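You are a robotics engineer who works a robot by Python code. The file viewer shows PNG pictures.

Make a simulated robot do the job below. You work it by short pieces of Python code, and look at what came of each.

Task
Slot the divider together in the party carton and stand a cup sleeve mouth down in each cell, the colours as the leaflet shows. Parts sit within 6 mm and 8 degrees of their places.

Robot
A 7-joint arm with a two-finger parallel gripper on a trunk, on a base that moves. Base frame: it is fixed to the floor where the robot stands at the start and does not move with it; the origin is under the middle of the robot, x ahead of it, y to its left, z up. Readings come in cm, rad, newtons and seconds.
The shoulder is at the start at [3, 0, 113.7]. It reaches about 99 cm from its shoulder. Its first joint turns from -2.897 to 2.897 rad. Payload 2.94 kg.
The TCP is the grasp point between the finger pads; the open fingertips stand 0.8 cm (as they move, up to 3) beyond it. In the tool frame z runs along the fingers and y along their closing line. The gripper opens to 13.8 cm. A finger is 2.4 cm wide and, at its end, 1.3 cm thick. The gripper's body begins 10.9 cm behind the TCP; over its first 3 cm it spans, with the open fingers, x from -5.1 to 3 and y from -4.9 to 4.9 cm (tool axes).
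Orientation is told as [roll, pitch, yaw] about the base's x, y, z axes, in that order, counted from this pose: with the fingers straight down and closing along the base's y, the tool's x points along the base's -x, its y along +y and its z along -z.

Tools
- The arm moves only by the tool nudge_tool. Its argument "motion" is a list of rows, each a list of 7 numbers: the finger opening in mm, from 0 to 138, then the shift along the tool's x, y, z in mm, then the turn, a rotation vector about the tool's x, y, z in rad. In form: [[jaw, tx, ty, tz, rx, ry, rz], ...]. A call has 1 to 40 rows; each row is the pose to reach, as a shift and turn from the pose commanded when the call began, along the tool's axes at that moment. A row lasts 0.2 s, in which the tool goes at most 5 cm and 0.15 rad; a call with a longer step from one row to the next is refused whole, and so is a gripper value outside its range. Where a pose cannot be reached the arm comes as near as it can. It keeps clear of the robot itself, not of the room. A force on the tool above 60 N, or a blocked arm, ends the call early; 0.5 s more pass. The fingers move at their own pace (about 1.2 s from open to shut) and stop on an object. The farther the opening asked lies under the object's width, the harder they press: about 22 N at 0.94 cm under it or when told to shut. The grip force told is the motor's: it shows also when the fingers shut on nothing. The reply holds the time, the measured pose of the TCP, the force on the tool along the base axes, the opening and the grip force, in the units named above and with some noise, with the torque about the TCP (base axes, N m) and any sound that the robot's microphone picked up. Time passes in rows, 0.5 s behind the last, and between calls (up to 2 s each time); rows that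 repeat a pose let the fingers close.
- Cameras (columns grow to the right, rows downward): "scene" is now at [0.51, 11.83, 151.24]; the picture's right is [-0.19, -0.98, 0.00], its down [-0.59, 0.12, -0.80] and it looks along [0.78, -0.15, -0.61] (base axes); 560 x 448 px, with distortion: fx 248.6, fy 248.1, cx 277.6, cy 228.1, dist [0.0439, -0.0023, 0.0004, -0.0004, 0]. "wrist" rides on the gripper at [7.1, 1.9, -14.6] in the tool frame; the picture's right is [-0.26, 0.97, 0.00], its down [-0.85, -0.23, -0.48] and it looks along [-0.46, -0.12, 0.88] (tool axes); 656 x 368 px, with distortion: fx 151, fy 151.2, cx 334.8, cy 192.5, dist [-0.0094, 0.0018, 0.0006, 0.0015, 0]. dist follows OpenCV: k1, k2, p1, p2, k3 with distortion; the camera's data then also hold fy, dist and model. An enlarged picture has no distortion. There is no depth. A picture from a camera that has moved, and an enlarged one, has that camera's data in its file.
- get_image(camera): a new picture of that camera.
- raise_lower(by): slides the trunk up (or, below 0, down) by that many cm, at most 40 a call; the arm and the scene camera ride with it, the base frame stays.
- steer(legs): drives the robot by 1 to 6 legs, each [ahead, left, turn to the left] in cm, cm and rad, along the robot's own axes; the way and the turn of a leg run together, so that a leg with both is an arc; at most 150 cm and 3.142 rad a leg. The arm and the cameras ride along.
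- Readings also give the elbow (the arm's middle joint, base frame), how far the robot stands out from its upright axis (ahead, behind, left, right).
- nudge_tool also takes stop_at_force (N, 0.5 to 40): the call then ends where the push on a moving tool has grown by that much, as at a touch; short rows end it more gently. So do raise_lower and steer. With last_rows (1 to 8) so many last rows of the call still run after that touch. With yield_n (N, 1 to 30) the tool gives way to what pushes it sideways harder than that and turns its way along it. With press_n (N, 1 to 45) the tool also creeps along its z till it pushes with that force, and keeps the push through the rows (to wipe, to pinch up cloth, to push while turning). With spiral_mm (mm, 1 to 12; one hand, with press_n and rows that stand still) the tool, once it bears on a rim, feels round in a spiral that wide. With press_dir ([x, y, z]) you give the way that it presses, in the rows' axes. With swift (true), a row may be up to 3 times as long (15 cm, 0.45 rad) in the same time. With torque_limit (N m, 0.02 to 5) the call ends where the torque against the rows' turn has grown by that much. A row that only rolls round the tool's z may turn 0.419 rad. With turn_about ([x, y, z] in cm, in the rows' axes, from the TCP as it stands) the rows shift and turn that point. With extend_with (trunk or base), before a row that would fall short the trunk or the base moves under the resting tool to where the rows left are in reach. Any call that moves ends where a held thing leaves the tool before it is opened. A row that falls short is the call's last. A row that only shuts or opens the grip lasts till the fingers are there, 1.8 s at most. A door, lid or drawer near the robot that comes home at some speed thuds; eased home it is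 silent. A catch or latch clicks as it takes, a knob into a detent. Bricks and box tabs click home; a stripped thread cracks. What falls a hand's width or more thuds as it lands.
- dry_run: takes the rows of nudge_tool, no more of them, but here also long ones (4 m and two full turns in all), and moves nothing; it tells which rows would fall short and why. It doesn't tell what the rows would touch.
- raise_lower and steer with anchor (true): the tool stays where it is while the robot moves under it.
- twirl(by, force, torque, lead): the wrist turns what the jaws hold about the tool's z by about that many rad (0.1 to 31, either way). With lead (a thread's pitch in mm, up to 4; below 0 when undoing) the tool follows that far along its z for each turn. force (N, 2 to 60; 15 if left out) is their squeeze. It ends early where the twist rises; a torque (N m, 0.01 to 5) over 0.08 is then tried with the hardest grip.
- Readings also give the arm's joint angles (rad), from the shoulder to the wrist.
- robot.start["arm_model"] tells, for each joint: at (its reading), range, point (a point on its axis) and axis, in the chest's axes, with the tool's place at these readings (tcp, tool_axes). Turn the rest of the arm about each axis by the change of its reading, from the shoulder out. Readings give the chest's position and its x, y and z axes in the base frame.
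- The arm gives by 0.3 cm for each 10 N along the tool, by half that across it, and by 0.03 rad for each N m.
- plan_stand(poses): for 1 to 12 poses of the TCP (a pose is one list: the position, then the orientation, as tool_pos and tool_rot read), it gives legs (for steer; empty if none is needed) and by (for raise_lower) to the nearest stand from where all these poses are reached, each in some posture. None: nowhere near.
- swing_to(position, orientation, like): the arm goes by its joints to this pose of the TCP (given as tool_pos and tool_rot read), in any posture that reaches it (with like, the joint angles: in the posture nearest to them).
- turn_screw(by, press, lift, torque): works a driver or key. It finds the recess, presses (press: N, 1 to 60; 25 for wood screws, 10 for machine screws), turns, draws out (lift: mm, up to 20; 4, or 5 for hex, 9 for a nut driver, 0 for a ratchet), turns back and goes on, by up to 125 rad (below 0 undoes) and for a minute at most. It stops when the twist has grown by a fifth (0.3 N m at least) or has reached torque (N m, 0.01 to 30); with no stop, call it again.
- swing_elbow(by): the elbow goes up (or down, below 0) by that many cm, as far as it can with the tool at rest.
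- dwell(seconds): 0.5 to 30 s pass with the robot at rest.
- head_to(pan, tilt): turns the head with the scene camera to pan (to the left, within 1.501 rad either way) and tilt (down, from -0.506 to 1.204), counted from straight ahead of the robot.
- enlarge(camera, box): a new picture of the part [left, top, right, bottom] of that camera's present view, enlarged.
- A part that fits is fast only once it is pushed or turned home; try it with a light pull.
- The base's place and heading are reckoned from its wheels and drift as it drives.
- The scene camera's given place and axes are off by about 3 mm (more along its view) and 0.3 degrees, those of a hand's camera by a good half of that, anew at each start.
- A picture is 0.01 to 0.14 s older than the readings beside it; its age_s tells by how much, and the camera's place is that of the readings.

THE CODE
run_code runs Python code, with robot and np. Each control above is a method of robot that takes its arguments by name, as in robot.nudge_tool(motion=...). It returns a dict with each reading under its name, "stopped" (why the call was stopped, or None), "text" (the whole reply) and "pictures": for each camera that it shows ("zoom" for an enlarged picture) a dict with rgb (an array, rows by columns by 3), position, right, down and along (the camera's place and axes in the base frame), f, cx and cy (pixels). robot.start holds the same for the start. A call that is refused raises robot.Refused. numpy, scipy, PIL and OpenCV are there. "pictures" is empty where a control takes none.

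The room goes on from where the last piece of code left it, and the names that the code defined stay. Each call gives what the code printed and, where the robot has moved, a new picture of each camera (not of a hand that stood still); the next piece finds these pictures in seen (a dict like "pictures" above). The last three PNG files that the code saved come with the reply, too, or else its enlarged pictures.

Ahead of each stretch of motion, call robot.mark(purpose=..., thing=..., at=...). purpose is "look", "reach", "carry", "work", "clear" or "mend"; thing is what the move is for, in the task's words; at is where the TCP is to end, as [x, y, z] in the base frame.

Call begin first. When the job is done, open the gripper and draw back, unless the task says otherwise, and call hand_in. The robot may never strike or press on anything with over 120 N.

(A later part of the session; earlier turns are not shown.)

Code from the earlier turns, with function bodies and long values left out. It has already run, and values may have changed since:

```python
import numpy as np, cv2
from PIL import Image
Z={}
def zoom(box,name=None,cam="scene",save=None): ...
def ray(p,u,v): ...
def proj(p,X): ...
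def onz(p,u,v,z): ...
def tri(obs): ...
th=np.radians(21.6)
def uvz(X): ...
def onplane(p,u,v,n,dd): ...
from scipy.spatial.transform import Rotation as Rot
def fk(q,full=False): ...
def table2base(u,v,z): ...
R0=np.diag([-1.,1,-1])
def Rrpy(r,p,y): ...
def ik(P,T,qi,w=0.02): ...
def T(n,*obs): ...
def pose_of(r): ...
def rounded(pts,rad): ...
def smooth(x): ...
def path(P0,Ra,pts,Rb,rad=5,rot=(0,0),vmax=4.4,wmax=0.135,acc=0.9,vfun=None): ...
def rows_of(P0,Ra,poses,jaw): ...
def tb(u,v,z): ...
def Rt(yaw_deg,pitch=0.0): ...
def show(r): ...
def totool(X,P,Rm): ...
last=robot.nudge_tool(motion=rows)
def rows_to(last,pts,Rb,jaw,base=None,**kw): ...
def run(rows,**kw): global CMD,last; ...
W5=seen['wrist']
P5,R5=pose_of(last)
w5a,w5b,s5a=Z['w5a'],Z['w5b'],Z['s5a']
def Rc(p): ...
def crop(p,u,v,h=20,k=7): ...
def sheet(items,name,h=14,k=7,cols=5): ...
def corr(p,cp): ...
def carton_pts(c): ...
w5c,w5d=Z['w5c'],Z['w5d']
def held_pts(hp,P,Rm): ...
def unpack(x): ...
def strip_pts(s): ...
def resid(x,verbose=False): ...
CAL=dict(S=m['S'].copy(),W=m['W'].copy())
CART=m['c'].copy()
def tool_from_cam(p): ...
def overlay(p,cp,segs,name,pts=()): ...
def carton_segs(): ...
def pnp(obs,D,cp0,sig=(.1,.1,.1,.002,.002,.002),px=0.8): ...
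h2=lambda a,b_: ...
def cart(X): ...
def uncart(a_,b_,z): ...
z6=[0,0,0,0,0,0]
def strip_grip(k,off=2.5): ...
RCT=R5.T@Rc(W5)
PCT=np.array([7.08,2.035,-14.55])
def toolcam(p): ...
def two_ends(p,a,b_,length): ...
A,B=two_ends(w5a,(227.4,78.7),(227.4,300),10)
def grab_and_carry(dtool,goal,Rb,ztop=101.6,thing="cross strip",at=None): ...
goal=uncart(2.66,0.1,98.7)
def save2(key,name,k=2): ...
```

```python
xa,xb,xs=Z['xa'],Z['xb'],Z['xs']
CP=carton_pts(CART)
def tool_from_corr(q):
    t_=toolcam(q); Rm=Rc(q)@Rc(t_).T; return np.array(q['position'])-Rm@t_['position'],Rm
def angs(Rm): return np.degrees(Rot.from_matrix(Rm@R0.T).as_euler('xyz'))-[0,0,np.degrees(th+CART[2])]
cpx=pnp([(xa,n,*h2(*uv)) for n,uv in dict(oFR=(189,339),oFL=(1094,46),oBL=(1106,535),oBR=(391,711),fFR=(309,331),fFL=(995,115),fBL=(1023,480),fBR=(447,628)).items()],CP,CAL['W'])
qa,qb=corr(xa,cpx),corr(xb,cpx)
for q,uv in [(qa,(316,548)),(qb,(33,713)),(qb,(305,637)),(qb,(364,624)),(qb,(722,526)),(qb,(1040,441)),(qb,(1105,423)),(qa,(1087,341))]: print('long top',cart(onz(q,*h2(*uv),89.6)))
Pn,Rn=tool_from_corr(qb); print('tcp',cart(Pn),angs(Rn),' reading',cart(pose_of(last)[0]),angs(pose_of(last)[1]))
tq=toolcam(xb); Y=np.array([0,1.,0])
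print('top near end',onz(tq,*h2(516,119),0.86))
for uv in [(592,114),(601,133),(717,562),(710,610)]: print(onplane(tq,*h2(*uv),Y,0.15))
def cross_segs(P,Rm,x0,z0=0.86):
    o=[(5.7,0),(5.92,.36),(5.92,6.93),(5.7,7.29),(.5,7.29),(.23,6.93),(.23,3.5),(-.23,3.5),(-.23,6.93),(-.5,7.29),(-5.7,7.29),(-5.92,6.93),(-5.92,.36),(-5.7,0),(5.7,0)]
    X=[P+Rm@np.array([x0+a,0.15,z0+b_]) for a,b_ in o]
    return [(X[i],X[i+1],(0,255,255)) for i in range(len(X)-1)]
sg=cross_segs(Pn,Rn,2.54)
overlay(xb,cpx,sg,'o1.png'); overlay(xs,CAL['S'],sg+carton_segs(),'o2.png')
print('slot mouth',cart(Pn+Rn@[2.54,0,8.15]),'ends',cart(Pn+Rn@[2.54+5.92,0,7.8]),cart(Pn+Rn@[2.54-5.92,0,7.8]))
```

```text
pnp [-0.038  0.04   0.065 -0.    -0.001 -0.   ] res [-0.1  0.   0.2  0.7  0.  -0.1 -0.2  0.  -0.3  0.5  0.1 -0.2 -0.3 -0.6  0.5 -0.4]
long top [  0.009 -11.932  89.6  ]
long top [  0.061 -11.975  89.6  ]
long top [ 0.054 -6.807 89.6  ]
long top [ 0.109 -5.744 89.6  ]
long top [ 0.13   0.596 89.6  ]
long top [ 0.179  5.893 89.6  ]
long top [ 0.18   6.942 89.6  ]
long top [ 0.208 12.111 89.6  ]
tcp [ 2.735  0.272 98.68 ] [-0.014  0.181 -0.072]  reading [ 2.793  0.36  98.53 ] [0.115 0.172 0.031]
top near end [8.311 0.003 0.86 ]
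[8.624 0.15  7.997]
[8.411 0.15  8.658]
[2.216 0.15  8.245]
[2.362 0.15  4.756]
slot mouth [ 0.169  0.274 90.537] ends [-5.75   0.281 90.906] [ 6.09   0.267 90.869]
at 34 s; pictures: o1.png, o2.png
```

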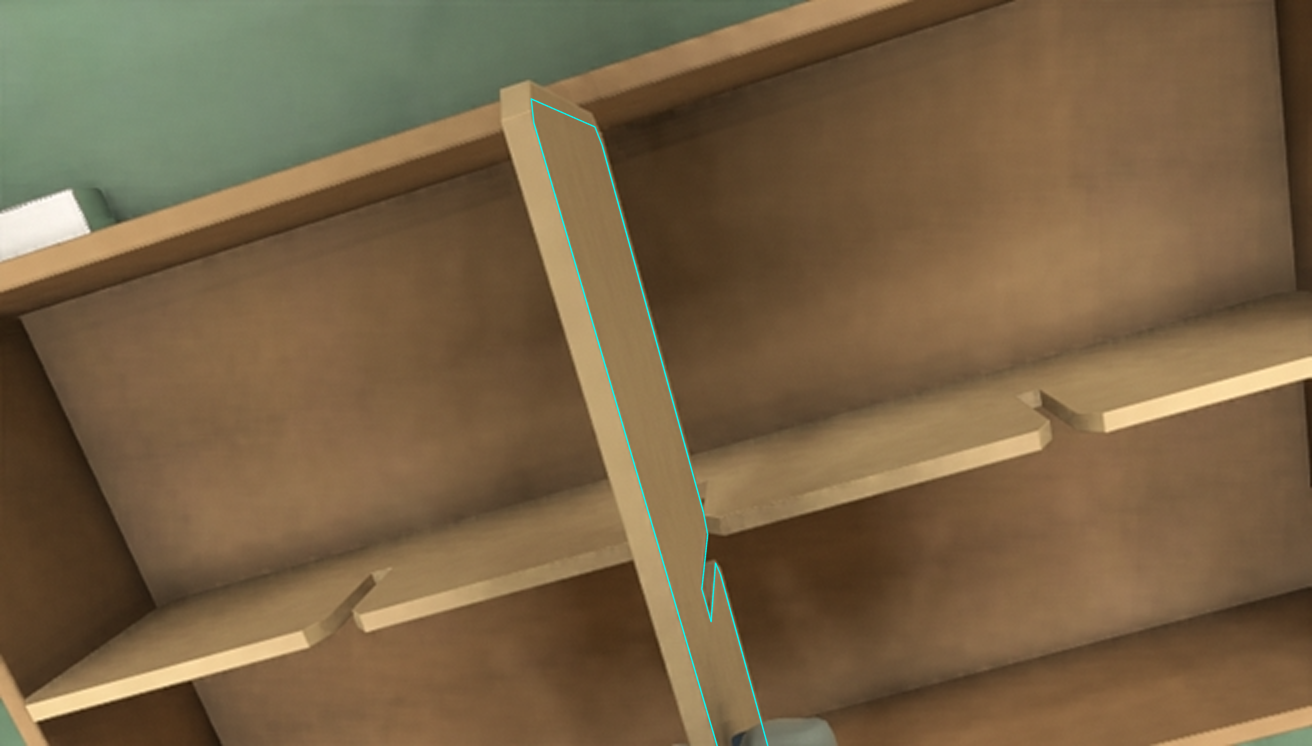

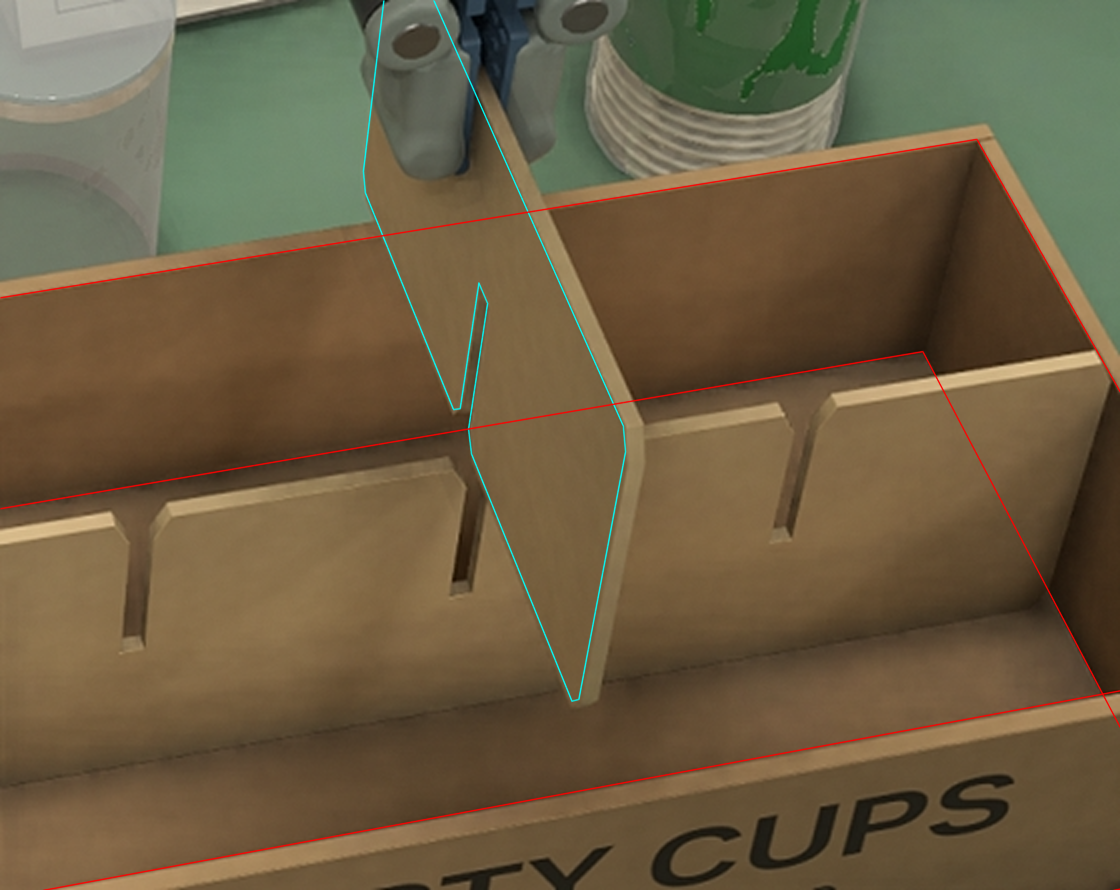

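```python
def insert(Pn,Rn,tgt,zend,thing,force=4.0,fine=0.09,nf=12,Rb=None):
    """Pn,Rn: present pose as seen; tgt: TCP (a,b) in the carton; zend: expected touch height"""
    if Rb is None: Rb=Rt(np.degrees(CART[2]))
    g=uncart(tgt[0],tgt[1],zend+0.5); top=g.copy(); top[2]=Pn[2]-0.35
    ps=path(Pn,Rn,[top,g],Rb,rad=0.25,rot=(0,top[2]-g[2]-0.2),vmax=1.0,acc=0.5,vfun=lambda a,b:min(0.3+0.25*a,0.15+0.6*b))
    ps+=[(g-[0,0,fine*k],Rb) for k in range(1,nf+1)]
    robot.mark(purpose="work",thing=thing,at=[float(x) for x in g-[0,0,0.5]])
    r=run(rows_of(Pn,Rn,ps,0),stop_at_force=force); print('cart',cart(pose_of(r)[0]),angs(pose_of(r)[1])); return r
insert(Pn,Rn,(2.64,0.07),90.45,"first cross strip of the divider")
zoom([228,40,440,215],'xa',cam='wrist'); zoom([268,262,378,345],'xs')
save2('xa','o1.png'); save2('xs','o2.png')
```

```text
uvz [ 61.753 -36.464  90.53 ] rp [0.11 0.17] yaw -0.57 F [-0.2, 0.8, 0.0] T [0.02, -0.03, 0.04] open 0.3 19.3 stopped stopped in row 19: the force on the tool changed by as much as was asked; the commanded pose now lies on the row's line, as far along as the tool got q [0.421, 0.527, 0.236, 1.965, -0.188, 0.672, -0.066] t 39.0
   tracked cmd [ 61.957 -36.516  89.134] [-0.045 -0.038 -0.562] rows 24
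    ["stopped in row 19: the force on the tool changed by as much as was asked; the commanded pose now lies on the row's line, as far along as the tool got"]
cart [ 2.6   -0.005 90.53 ] [0.115 0.172 0.031]
at 39 s; pictures: scene, wrist, o1.png, o2.png
```

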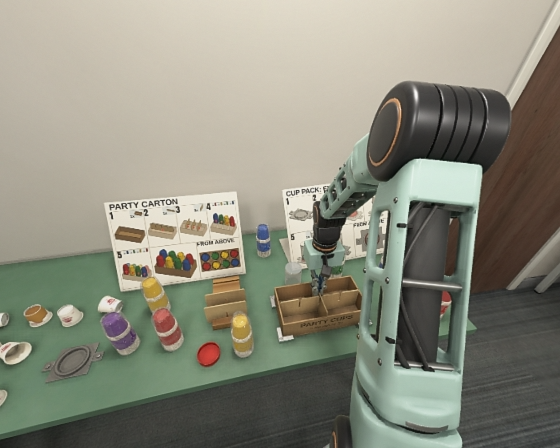

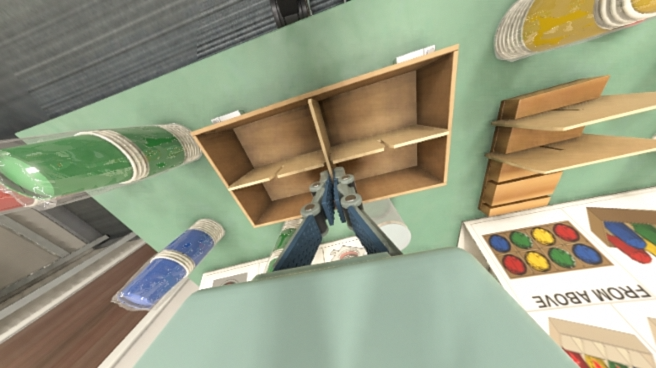

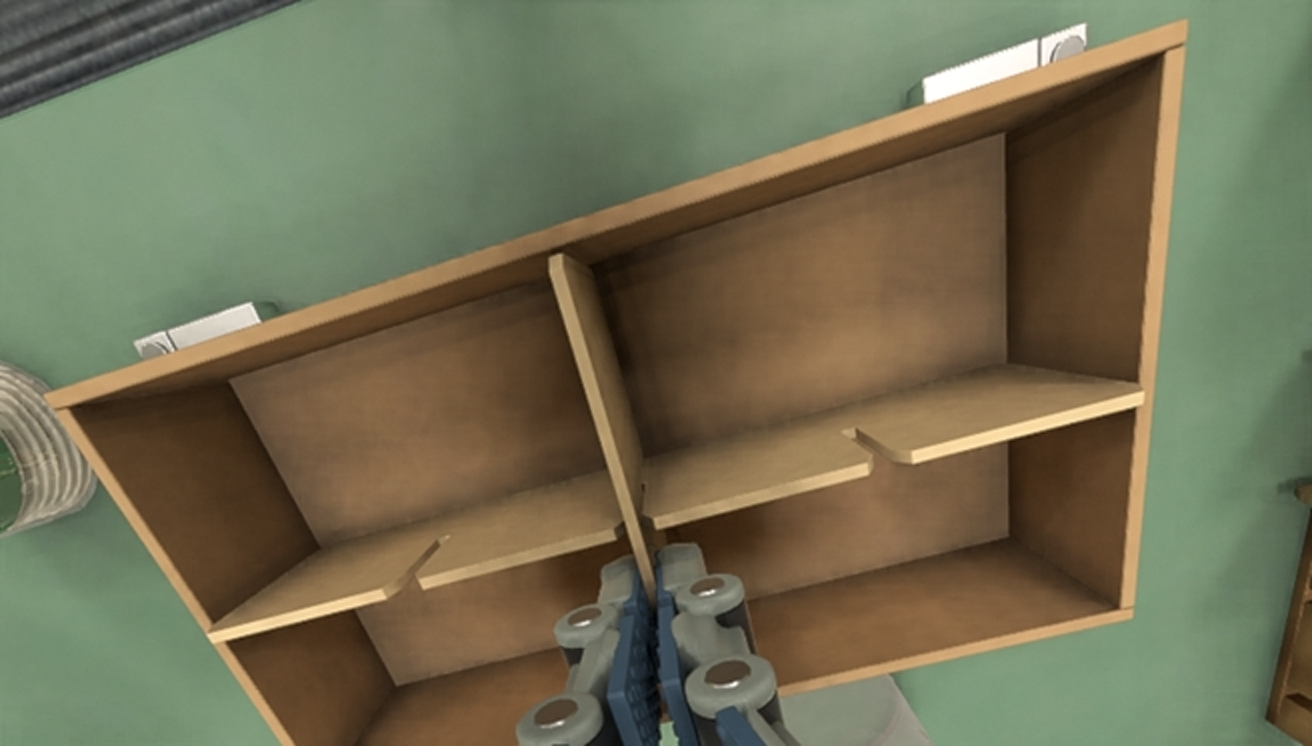

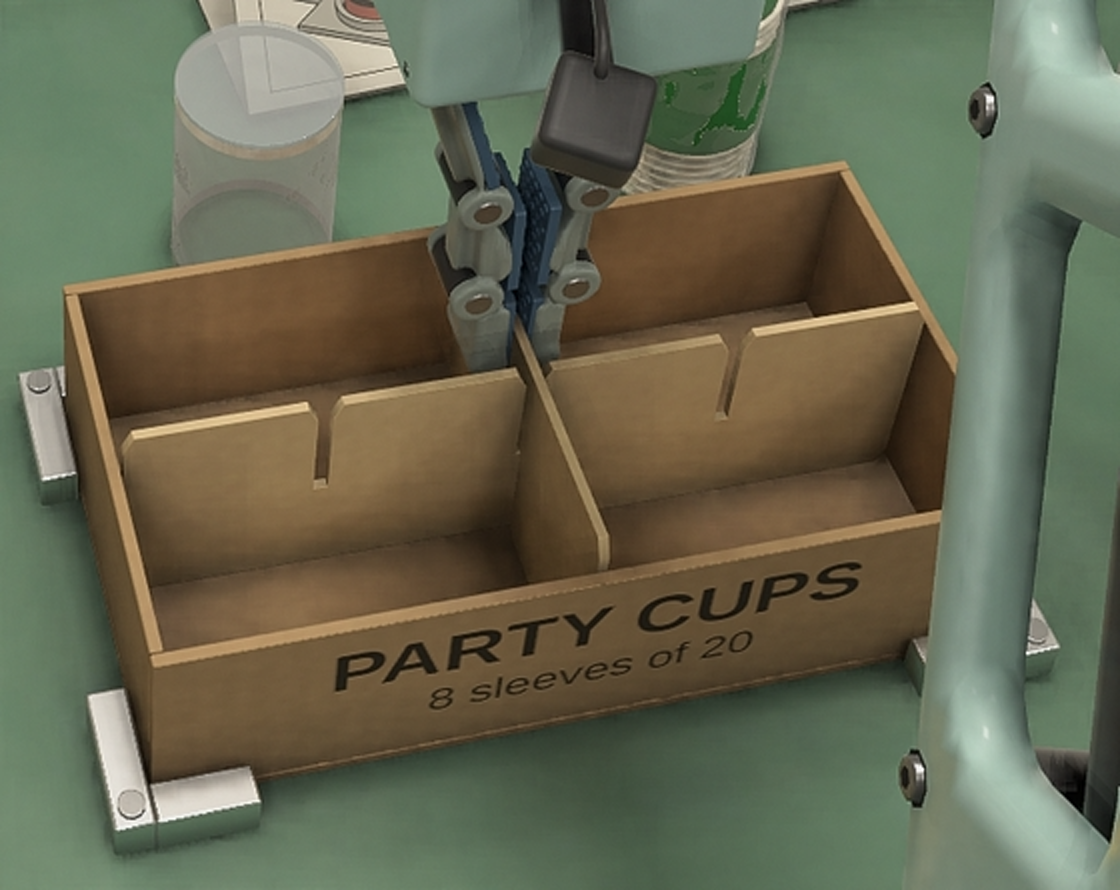

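```python
def release_strip(thing):
    P0,Ra=pose_of(last)
    robot.mark(purpose="clear",thing=thing,at=[float(x) for x in P0])
    return run([[6.2]+z6,[6.2]+z6,[18]+z6])
def reach_strip(k,thing):
    P0,Ra=pose_of(last); goal,yw=strip_grip(k)
    A=P0.copy();A[2]=98.5; B=goal.copy();B[2]=98.5
    rows,ps=rows_to(last,[A,B,goal],Rt(90-0.65),18,rad=[(4,6),(6,4)],rot=(4.5,4),vfun=lambda a,b:min(0.8+0.8*a,0.4+0.55*b))
    robot.mark(purpose="reach",thing=thing,at=[float(x) for x in goal])
    run(rows); print(uvz(goal))
release_strip("first cross strip of the divider")
reach_strip(1,"second cross strip of the divider")
zoom([280,90,390,220],'wa',cam='wrist'); save2('wa','o1.png')
```

```text
uvz [ 61.738 -36.339  90.61 ] rp [0.11 0.17] yaw -0.57 F [0.4, 0.9, 0.8] T [-0.01, 0.0, -0.01] open 1.77 0.1 stopped None q [0.419, 0.527, 0.236, 1.965, -0.188, 0.672, -0.065] t 40.2
   tracked cmd [ 61.957 -36.516  89.134] [-0.045 -0.038 -0.562] rows 3
    ['mean force: [-0.01, -0.14, 0.03]']
uvz [66.598 -6.191 90.81 ] rp [0.06 0.11] yaw 89.27 F [-0.7, 0.5, 1.0] T [0.0, -0.01, 0.02] open 1.77 0.0 stopped None q [0.021, 0.75, 0.588, 1.674, -0.515, 0.88, -0.789] t 44.9
   tracked cmd [66.705 -6.233 89.306] [-0.21   0.159 89.36 ] rows 22
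[66.492 -6.057 90.85 ]
at 45 s; pictures: scene, wrist, o1.png
```

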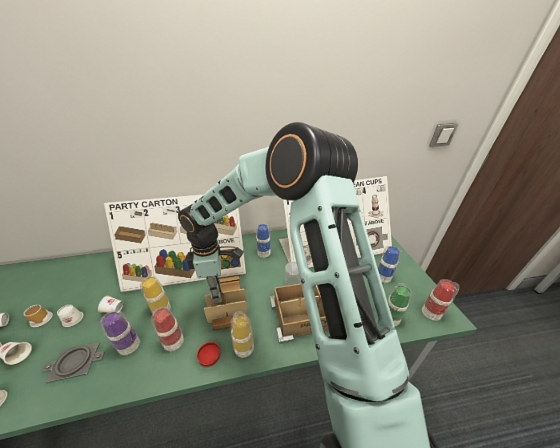

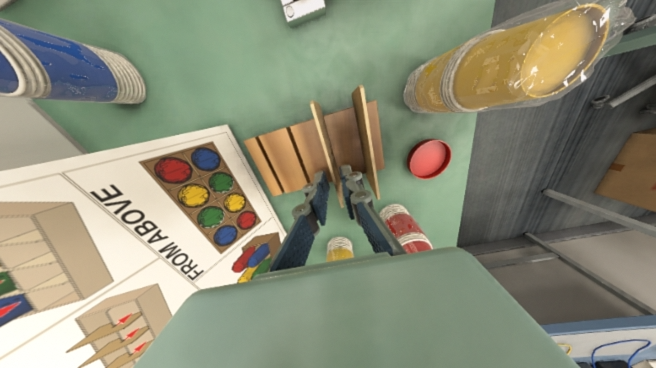

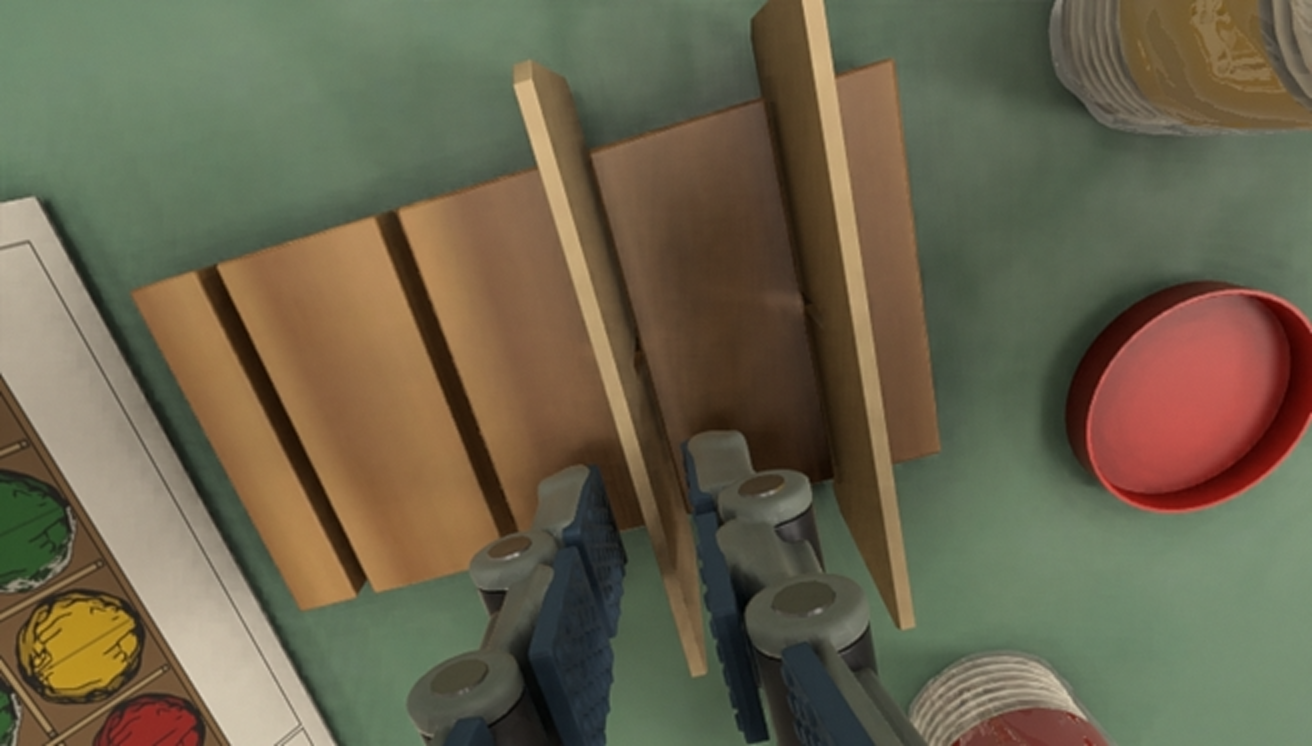

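```python
A,B=two_ends(Z['wa'],h2(523,81),h2(698,675),11.41); M=(A+B)/2; print(A,B,M)
X0=M[0]+0.03; dz=M[2]-0.86
goal=uncart(0.05+X0,-6.27,98.7)
grab_and_carry([0,M[1],dz],goal,Rt(np.degrees(CART[2])),thing="second cross strip of the divider",at=uncart(0.05+X0,-6.27,90.5)); print(cart(pose_of(last)[0]))
zoom([255,50,470,205],'xa',cam='wrist'); zoom([285,90,365,170],'xb',cam='wrist'); zoom([315,265,375,319],'xs')
save2('xa','o1.png'); save2('xb','o2.png'); save2('xs','o3.png')
```

```text
[8.173 0.133 0.819] [-3.237  0.129  0.819] [2.468 0.131 0.819]
uvz [66.573 -6.063 90.71 ] rp [0.06 0.11] yaw 89.27 F [0.8, 0.1, -0.2] T [0.0, 0.02, 0.02] open 0.26 18.8 stopped None q [0.021, 0.747, 0.588, 1.681, -0.515, 0.876, -0.787] t 45.8
   tracked cmd [66.574 -6.231 89.347] [-0.21   0.159 89.36 ] rows 3
    ['mean force: [-0.18, 0.03, 0.06]']
uvz [ 61.583 -42.817  98.61 ] rp [0.11 0.06] yaw -0.4 F [0.1, 1.2, 0.3] T [0.01, 0.0, 0.0] open 0.26 18.9 stopped None q [0.569, 0.417, 0.255, 1.854, -0.131, 0.887, -0.251] t 50.3
   tracked cmd [ 61.766 -42.771  97.204] [-0.045 -0.267 -0.51 ] rows 21
[ 2.496 -6.36  98.61 ]
at 50 s; pictures: scene, wrist, o1.png, o2.png, o3.png
```

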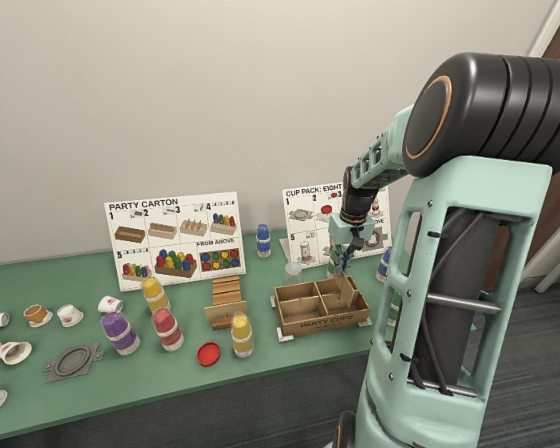

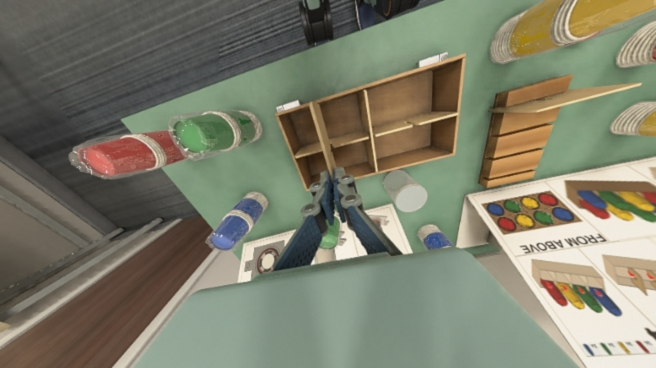

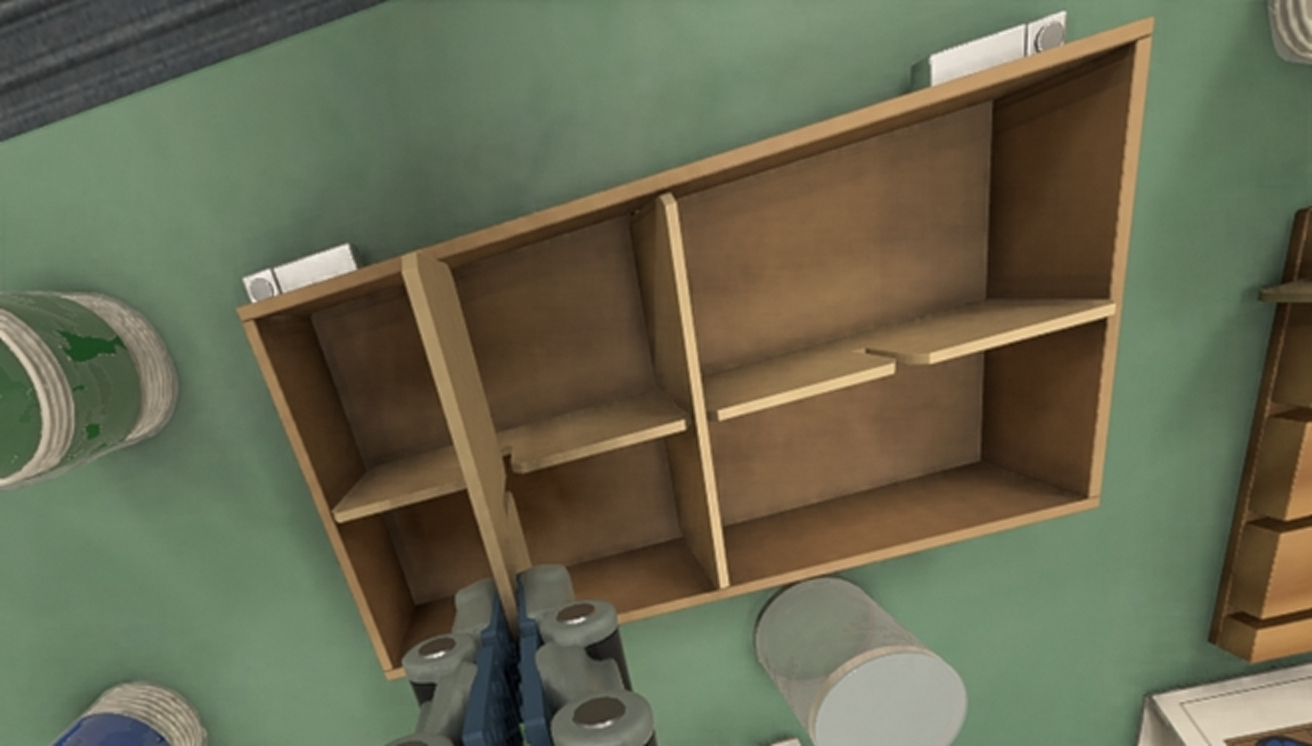

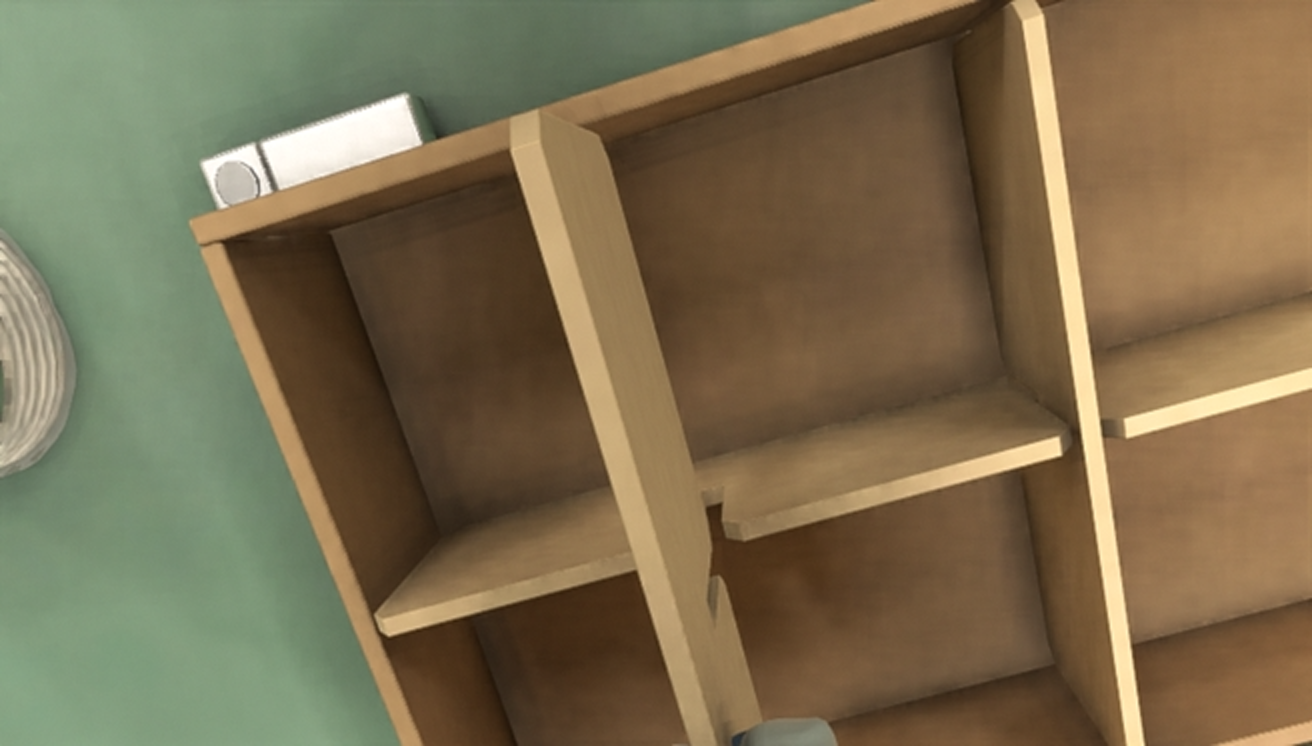

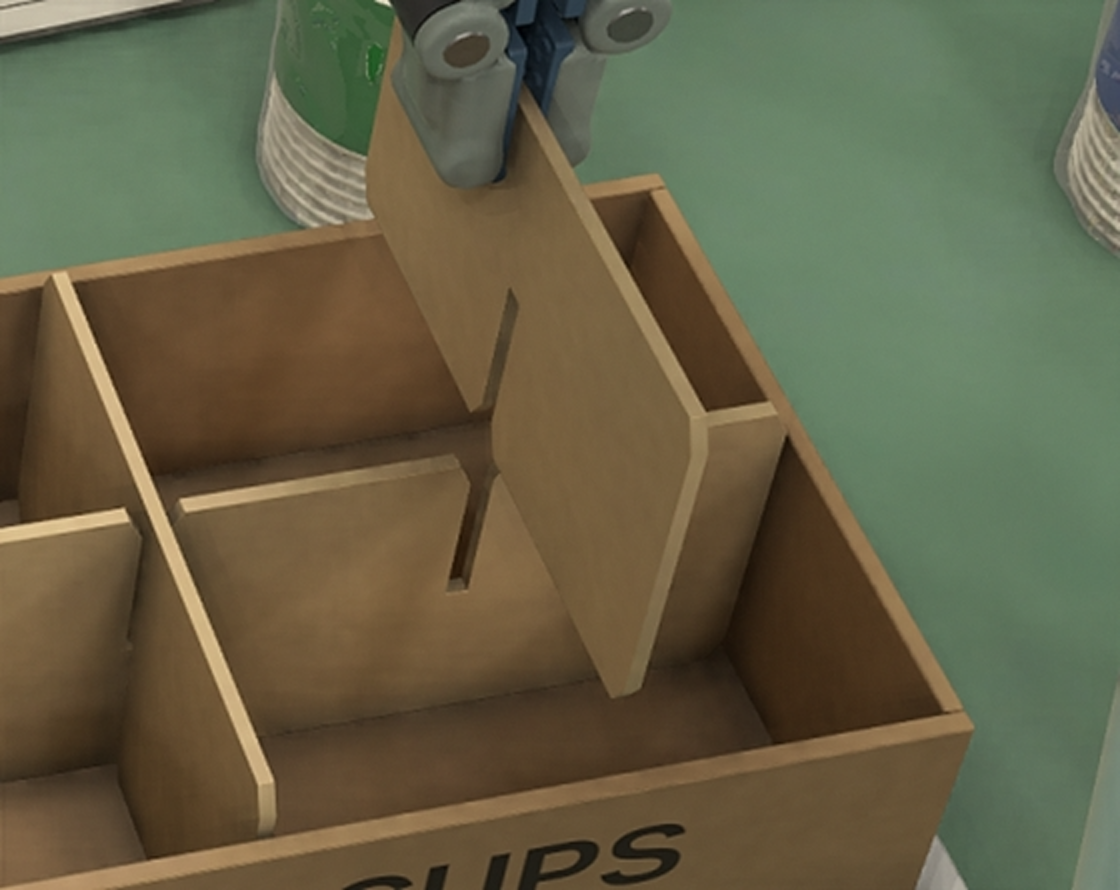

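```python
xa,xb,xs=Z['xa'],Z['xb'],Z['xs']
cpx=pnp([(xa,n,*h2(*uv)) for n,uv in dict(oFR=(236,310),oFL=(1154,17),oBL=(1098,506),oBR=(387,680),fFL=(993,100),fBL=(981,461)).items()]+[(xb,'oFR',*h2(189,221)),(xb,'fFR',*h2(331,232))],CP,CAL['W'])
qa,qb=corr(xa,cpx),corr(xb,cpx)
for q,uv in [(qb,(384,627)),(qb,(743,531)),(qb,(1061,446)),(qb,(1124,428)),(qa,(893,368)),(qa,(929,359)),(qa,(1113,310)),(qa,(672,202)),(qa,(724,586))]: print('top',cart(onz(q,*h2(*uv),89.6)))
Pn,Rn=tool_from_corr(qb); print('tcp',cart(Pn),angs(Rn),' reading',cart(pose_of(last)[0]),angs(pose_of(last)[1]))
tq=toolcam(xb); E=onz(tq,*h2(527,147),0.86); print('top near end',E, onplane(tq,*h2(719,576),Y,0.15+E[1]))
X0=E[0]-5.74
print('slot mouth',cart(Pn+Rn@[X0,E[1],8.15]))
overlay(xs,CAL['S'],cross_segs(Pn,Rn,X0)+carton_segs(),'o2.png')
```

```text
pnp [ 0.125  0.012  0.051  0.     0.001 -0.001] res [ 0.4 -0.2  0.   0.2  0.3  0.   0.3 -0.1 -0.1 -0.  -0.2 -0.5  0.1  0.6 -0.5 -0.4]
top [  0.005 -12.083  89.6  ]
top [ 0.051 -5.761 89.6  ]
top [ 0.09 -0.48 89.6 ]
top [ 0.08   0.536 89.6  ]
top [ 0.096  5.822 89.6  ]
top [ 0.122  6.872 89.6  ]
top [ 0.165 12.064 89.6  ]
top [-5.763  0.066 89.6  ]
top [ 5.724 -0.018 89.6  ]
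tcp [ 2.487 -6.405 98.61 ] [0.031 0.081 0.   ]  reading [ 2.496 -6.36  98.61 ] [0.115 0.057 0.203]
top near end [8.066 0.027 0.86 ] [2.152 0.177 7.537]
slot mouth [ 0.149 -6.374 90.463]
at 50 s; pictures: o2.png
```

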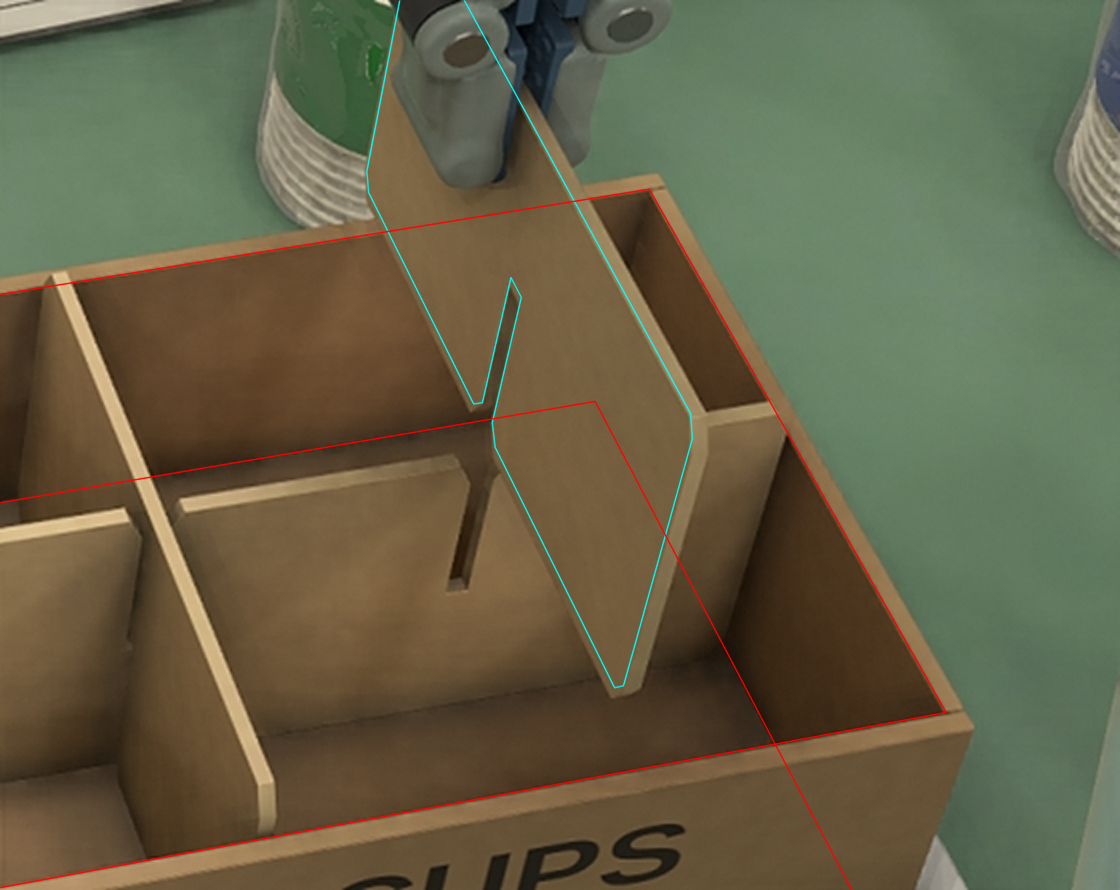

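```python
insert(Pn,Rn,(2.38,-6.31),90.5,"second cross strip of the divider")
zoom([268,262,378,345],'xs'); save2('xs','o2.png')
```

```text
uvz [ 61.638 -42.731  90.7  ] rp [0.11 0.06] yaw -0.4 F [0.6, -0.3, 0.5] T [0.02, 0.06, 0.02] open 0.26 18.6 stopped stopped in row 20: the force on the tool changed by as much as was asked; the commanded pose now lies on the row's line, as far along as the tool got q [0.531, 0.557, 0.216, 1.906, -0.176, 0.698, -0.213] t 55.8
   tracked cmd [ 61.713 -42.687  88.513] [-0.076 -0.348 -0.51 ] rows 24
    ["stopped in row 20: the force on the tool changed by as much as was asked; the commanded pose now lies on the row's line, as far along as the tool got"]
cart [ 2.55  -6.273 90.7  ] [0.115 0.057 0.203]
at 56 s; pictures: scene, wrist, o2.png
```

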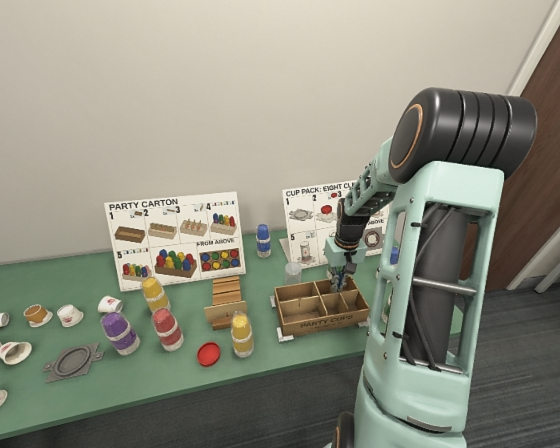

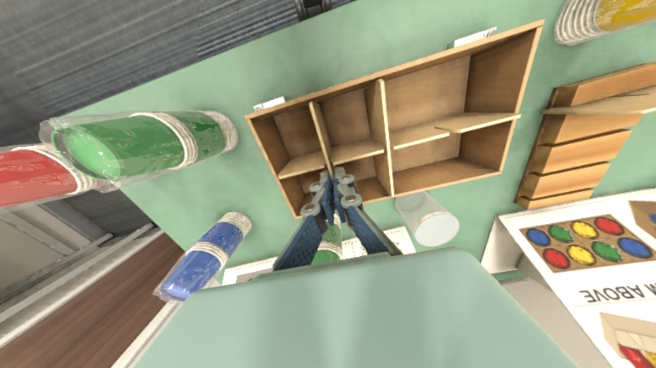

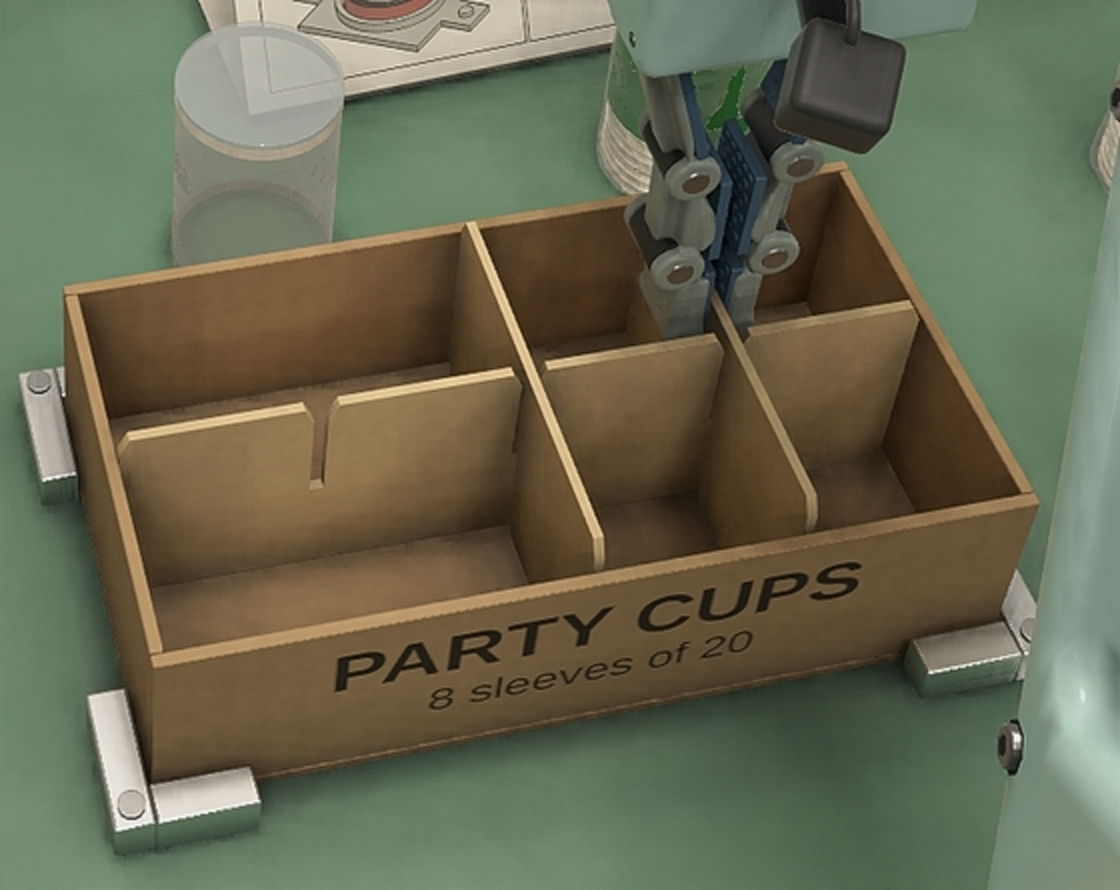

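```python
release_strip("second cross strip of the divider")
reach_strip(0,"third cross strip of the divider")
zoom([280,90,390,220],'wa',cam='wrist'); save2('wa','o1.png')
```

```text
uvz [ 61.647 -42.735  90.72 ] rp [-0.17 -0.52] yaw -0.46 F [-0.7, -0.2, -0.2] T [0.01, 0.01, 0.0] open 1.78 0.1 stopped None q [0.532, 0.552, 0.216, 1.915, -0.176, 0.686, -0.213] t 56.7
   tracked cmd [ 61.713 -42.687  88.513] [-0.076 -0.348 -0.51 ] rows 3
    ['mean force: [-0.09, 0.22, 0.02]']
uvz [62.049 -6.025 90.77 ] rp [ 0.34 -0.4 ] yaw 89.27 F [0.0, 0.3, 0.7] T [0.01, 0.02, 0.0] open 1.78 0.1 stopped None q [0.024, 0.661, 0.597, 1.838, -0.487, 0.799, -0.747] t 61.5
   tracked cmd [62.099 -5.952 88.705] [ 0.168 -0.096 89.299] rows 22
[62.   -6.   90.85]
at 61 s; pictures: scene, wrist, o1.png
```

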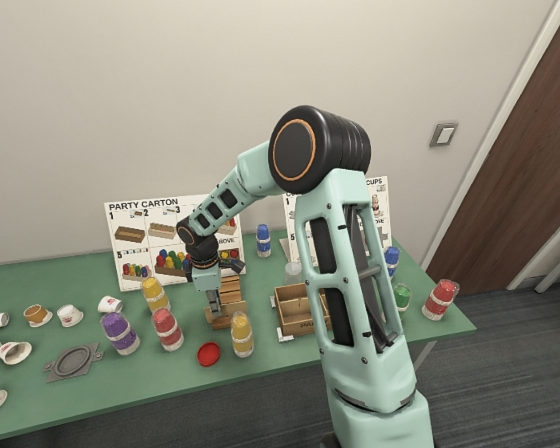

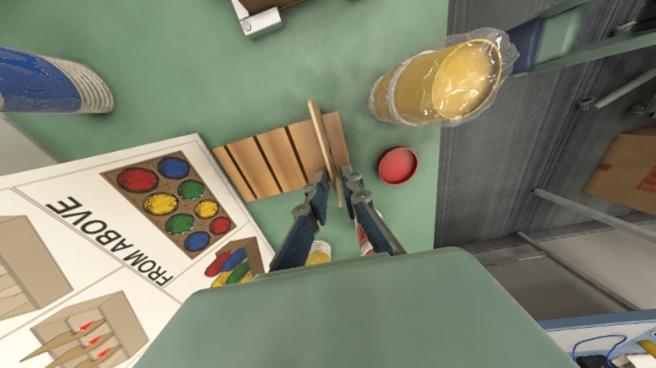

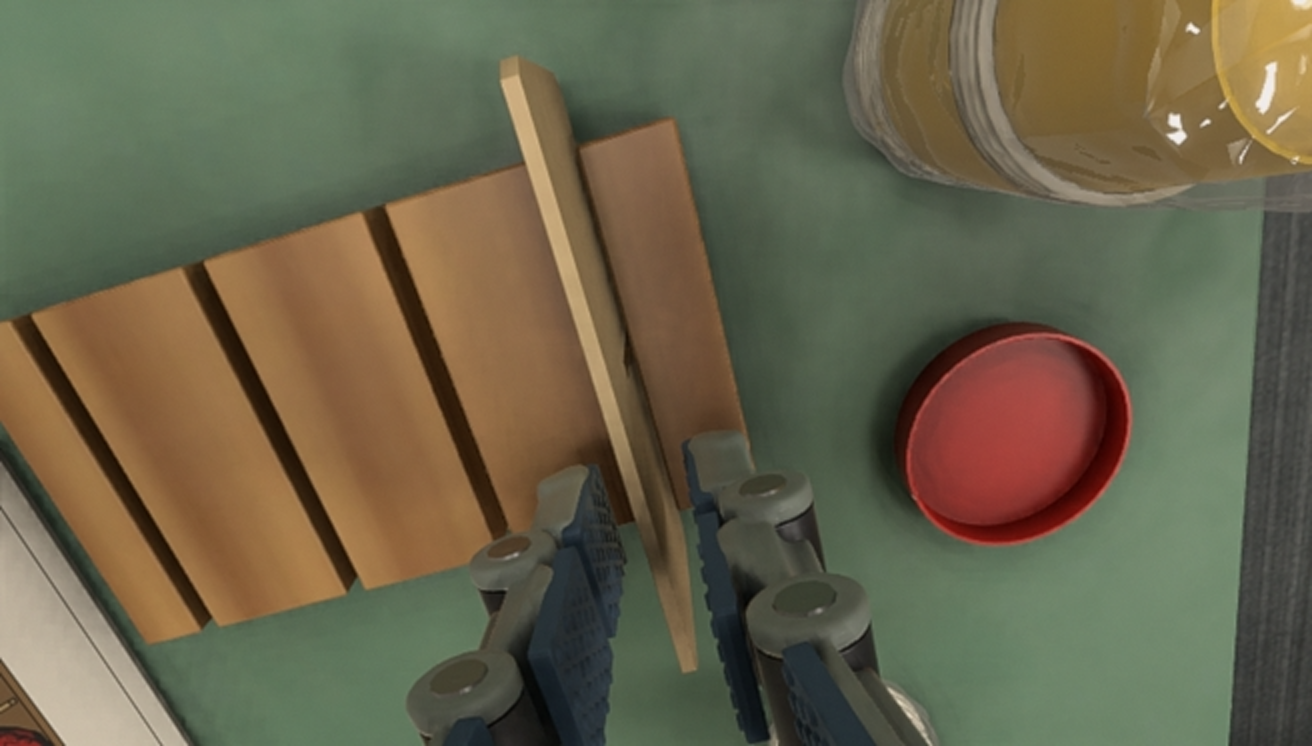

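```python
A,B=two_ends(Z['wa'],h2(510,78),h2(689,671),11.45); M=(A+B)/2; print(A,B,M)
X0=M[0]; dz=M[2]-0.86
goal=uncart(0.05+X0,6.33,98.7)
grab_and_carry([0,M[1],dz],goal,Rt(np.degrees(CART[2])),thing="third cross strip of the divider",at=uncart(0.05+X0,6.33,90.5)); print(cart(pose_of(last)[0]))
zoom([180,65,390,222],'xa',cam='wrist'); zoom([285,90,365,170],'xb',cam='wrist'); zoom([272,275,332,329],'xs')
save2('xa','o1.png'); save2('xb','o2.png'); save2('xs','o3.png')
```

```text
[ 8.273 -0.064  0.957] [-3.177 -0.051  0.957] [ 2.548 -0.058  0.957]
uvz [62.025 -5.951 90.91 ] rp [ 0.34 -0.4 ] yaw 89.27 F [0.5, 0.1, 0.1] T [-0.01, 0.01, 0.0] open 0.29 18.7 stopped None q [0.024, 0.661, 0.595, 1.836, -0.487, 0.798, -0.747] t 62.3
   tracked cmd [62.156 -5.953 88.607] [ 0.168 -0.096 89.299] rows 3
    ['mean force: [0.03, 0.43, 0.05]']
uvz [ 61.679 -29.97   98.84 ] rp [-0.4  -0.11] yaw -0.29 F [0.4, -0.1, -0.3] T [0.03, 0.0, 0.01] open 0.29 19.3 stopped None q [0.356, 0.353, 0.328, 1.953, -0.154, 0.859, 0.051] t 66.9
   tracked cmd [ 61.856 -30.014  96.763] [-0.306 -0.175 -0.572] rows 21
[ 2.457  6.487 98.84 ]
at 67 s; pictures: scene, wrist, o1.png, o2.png, o3.png
```

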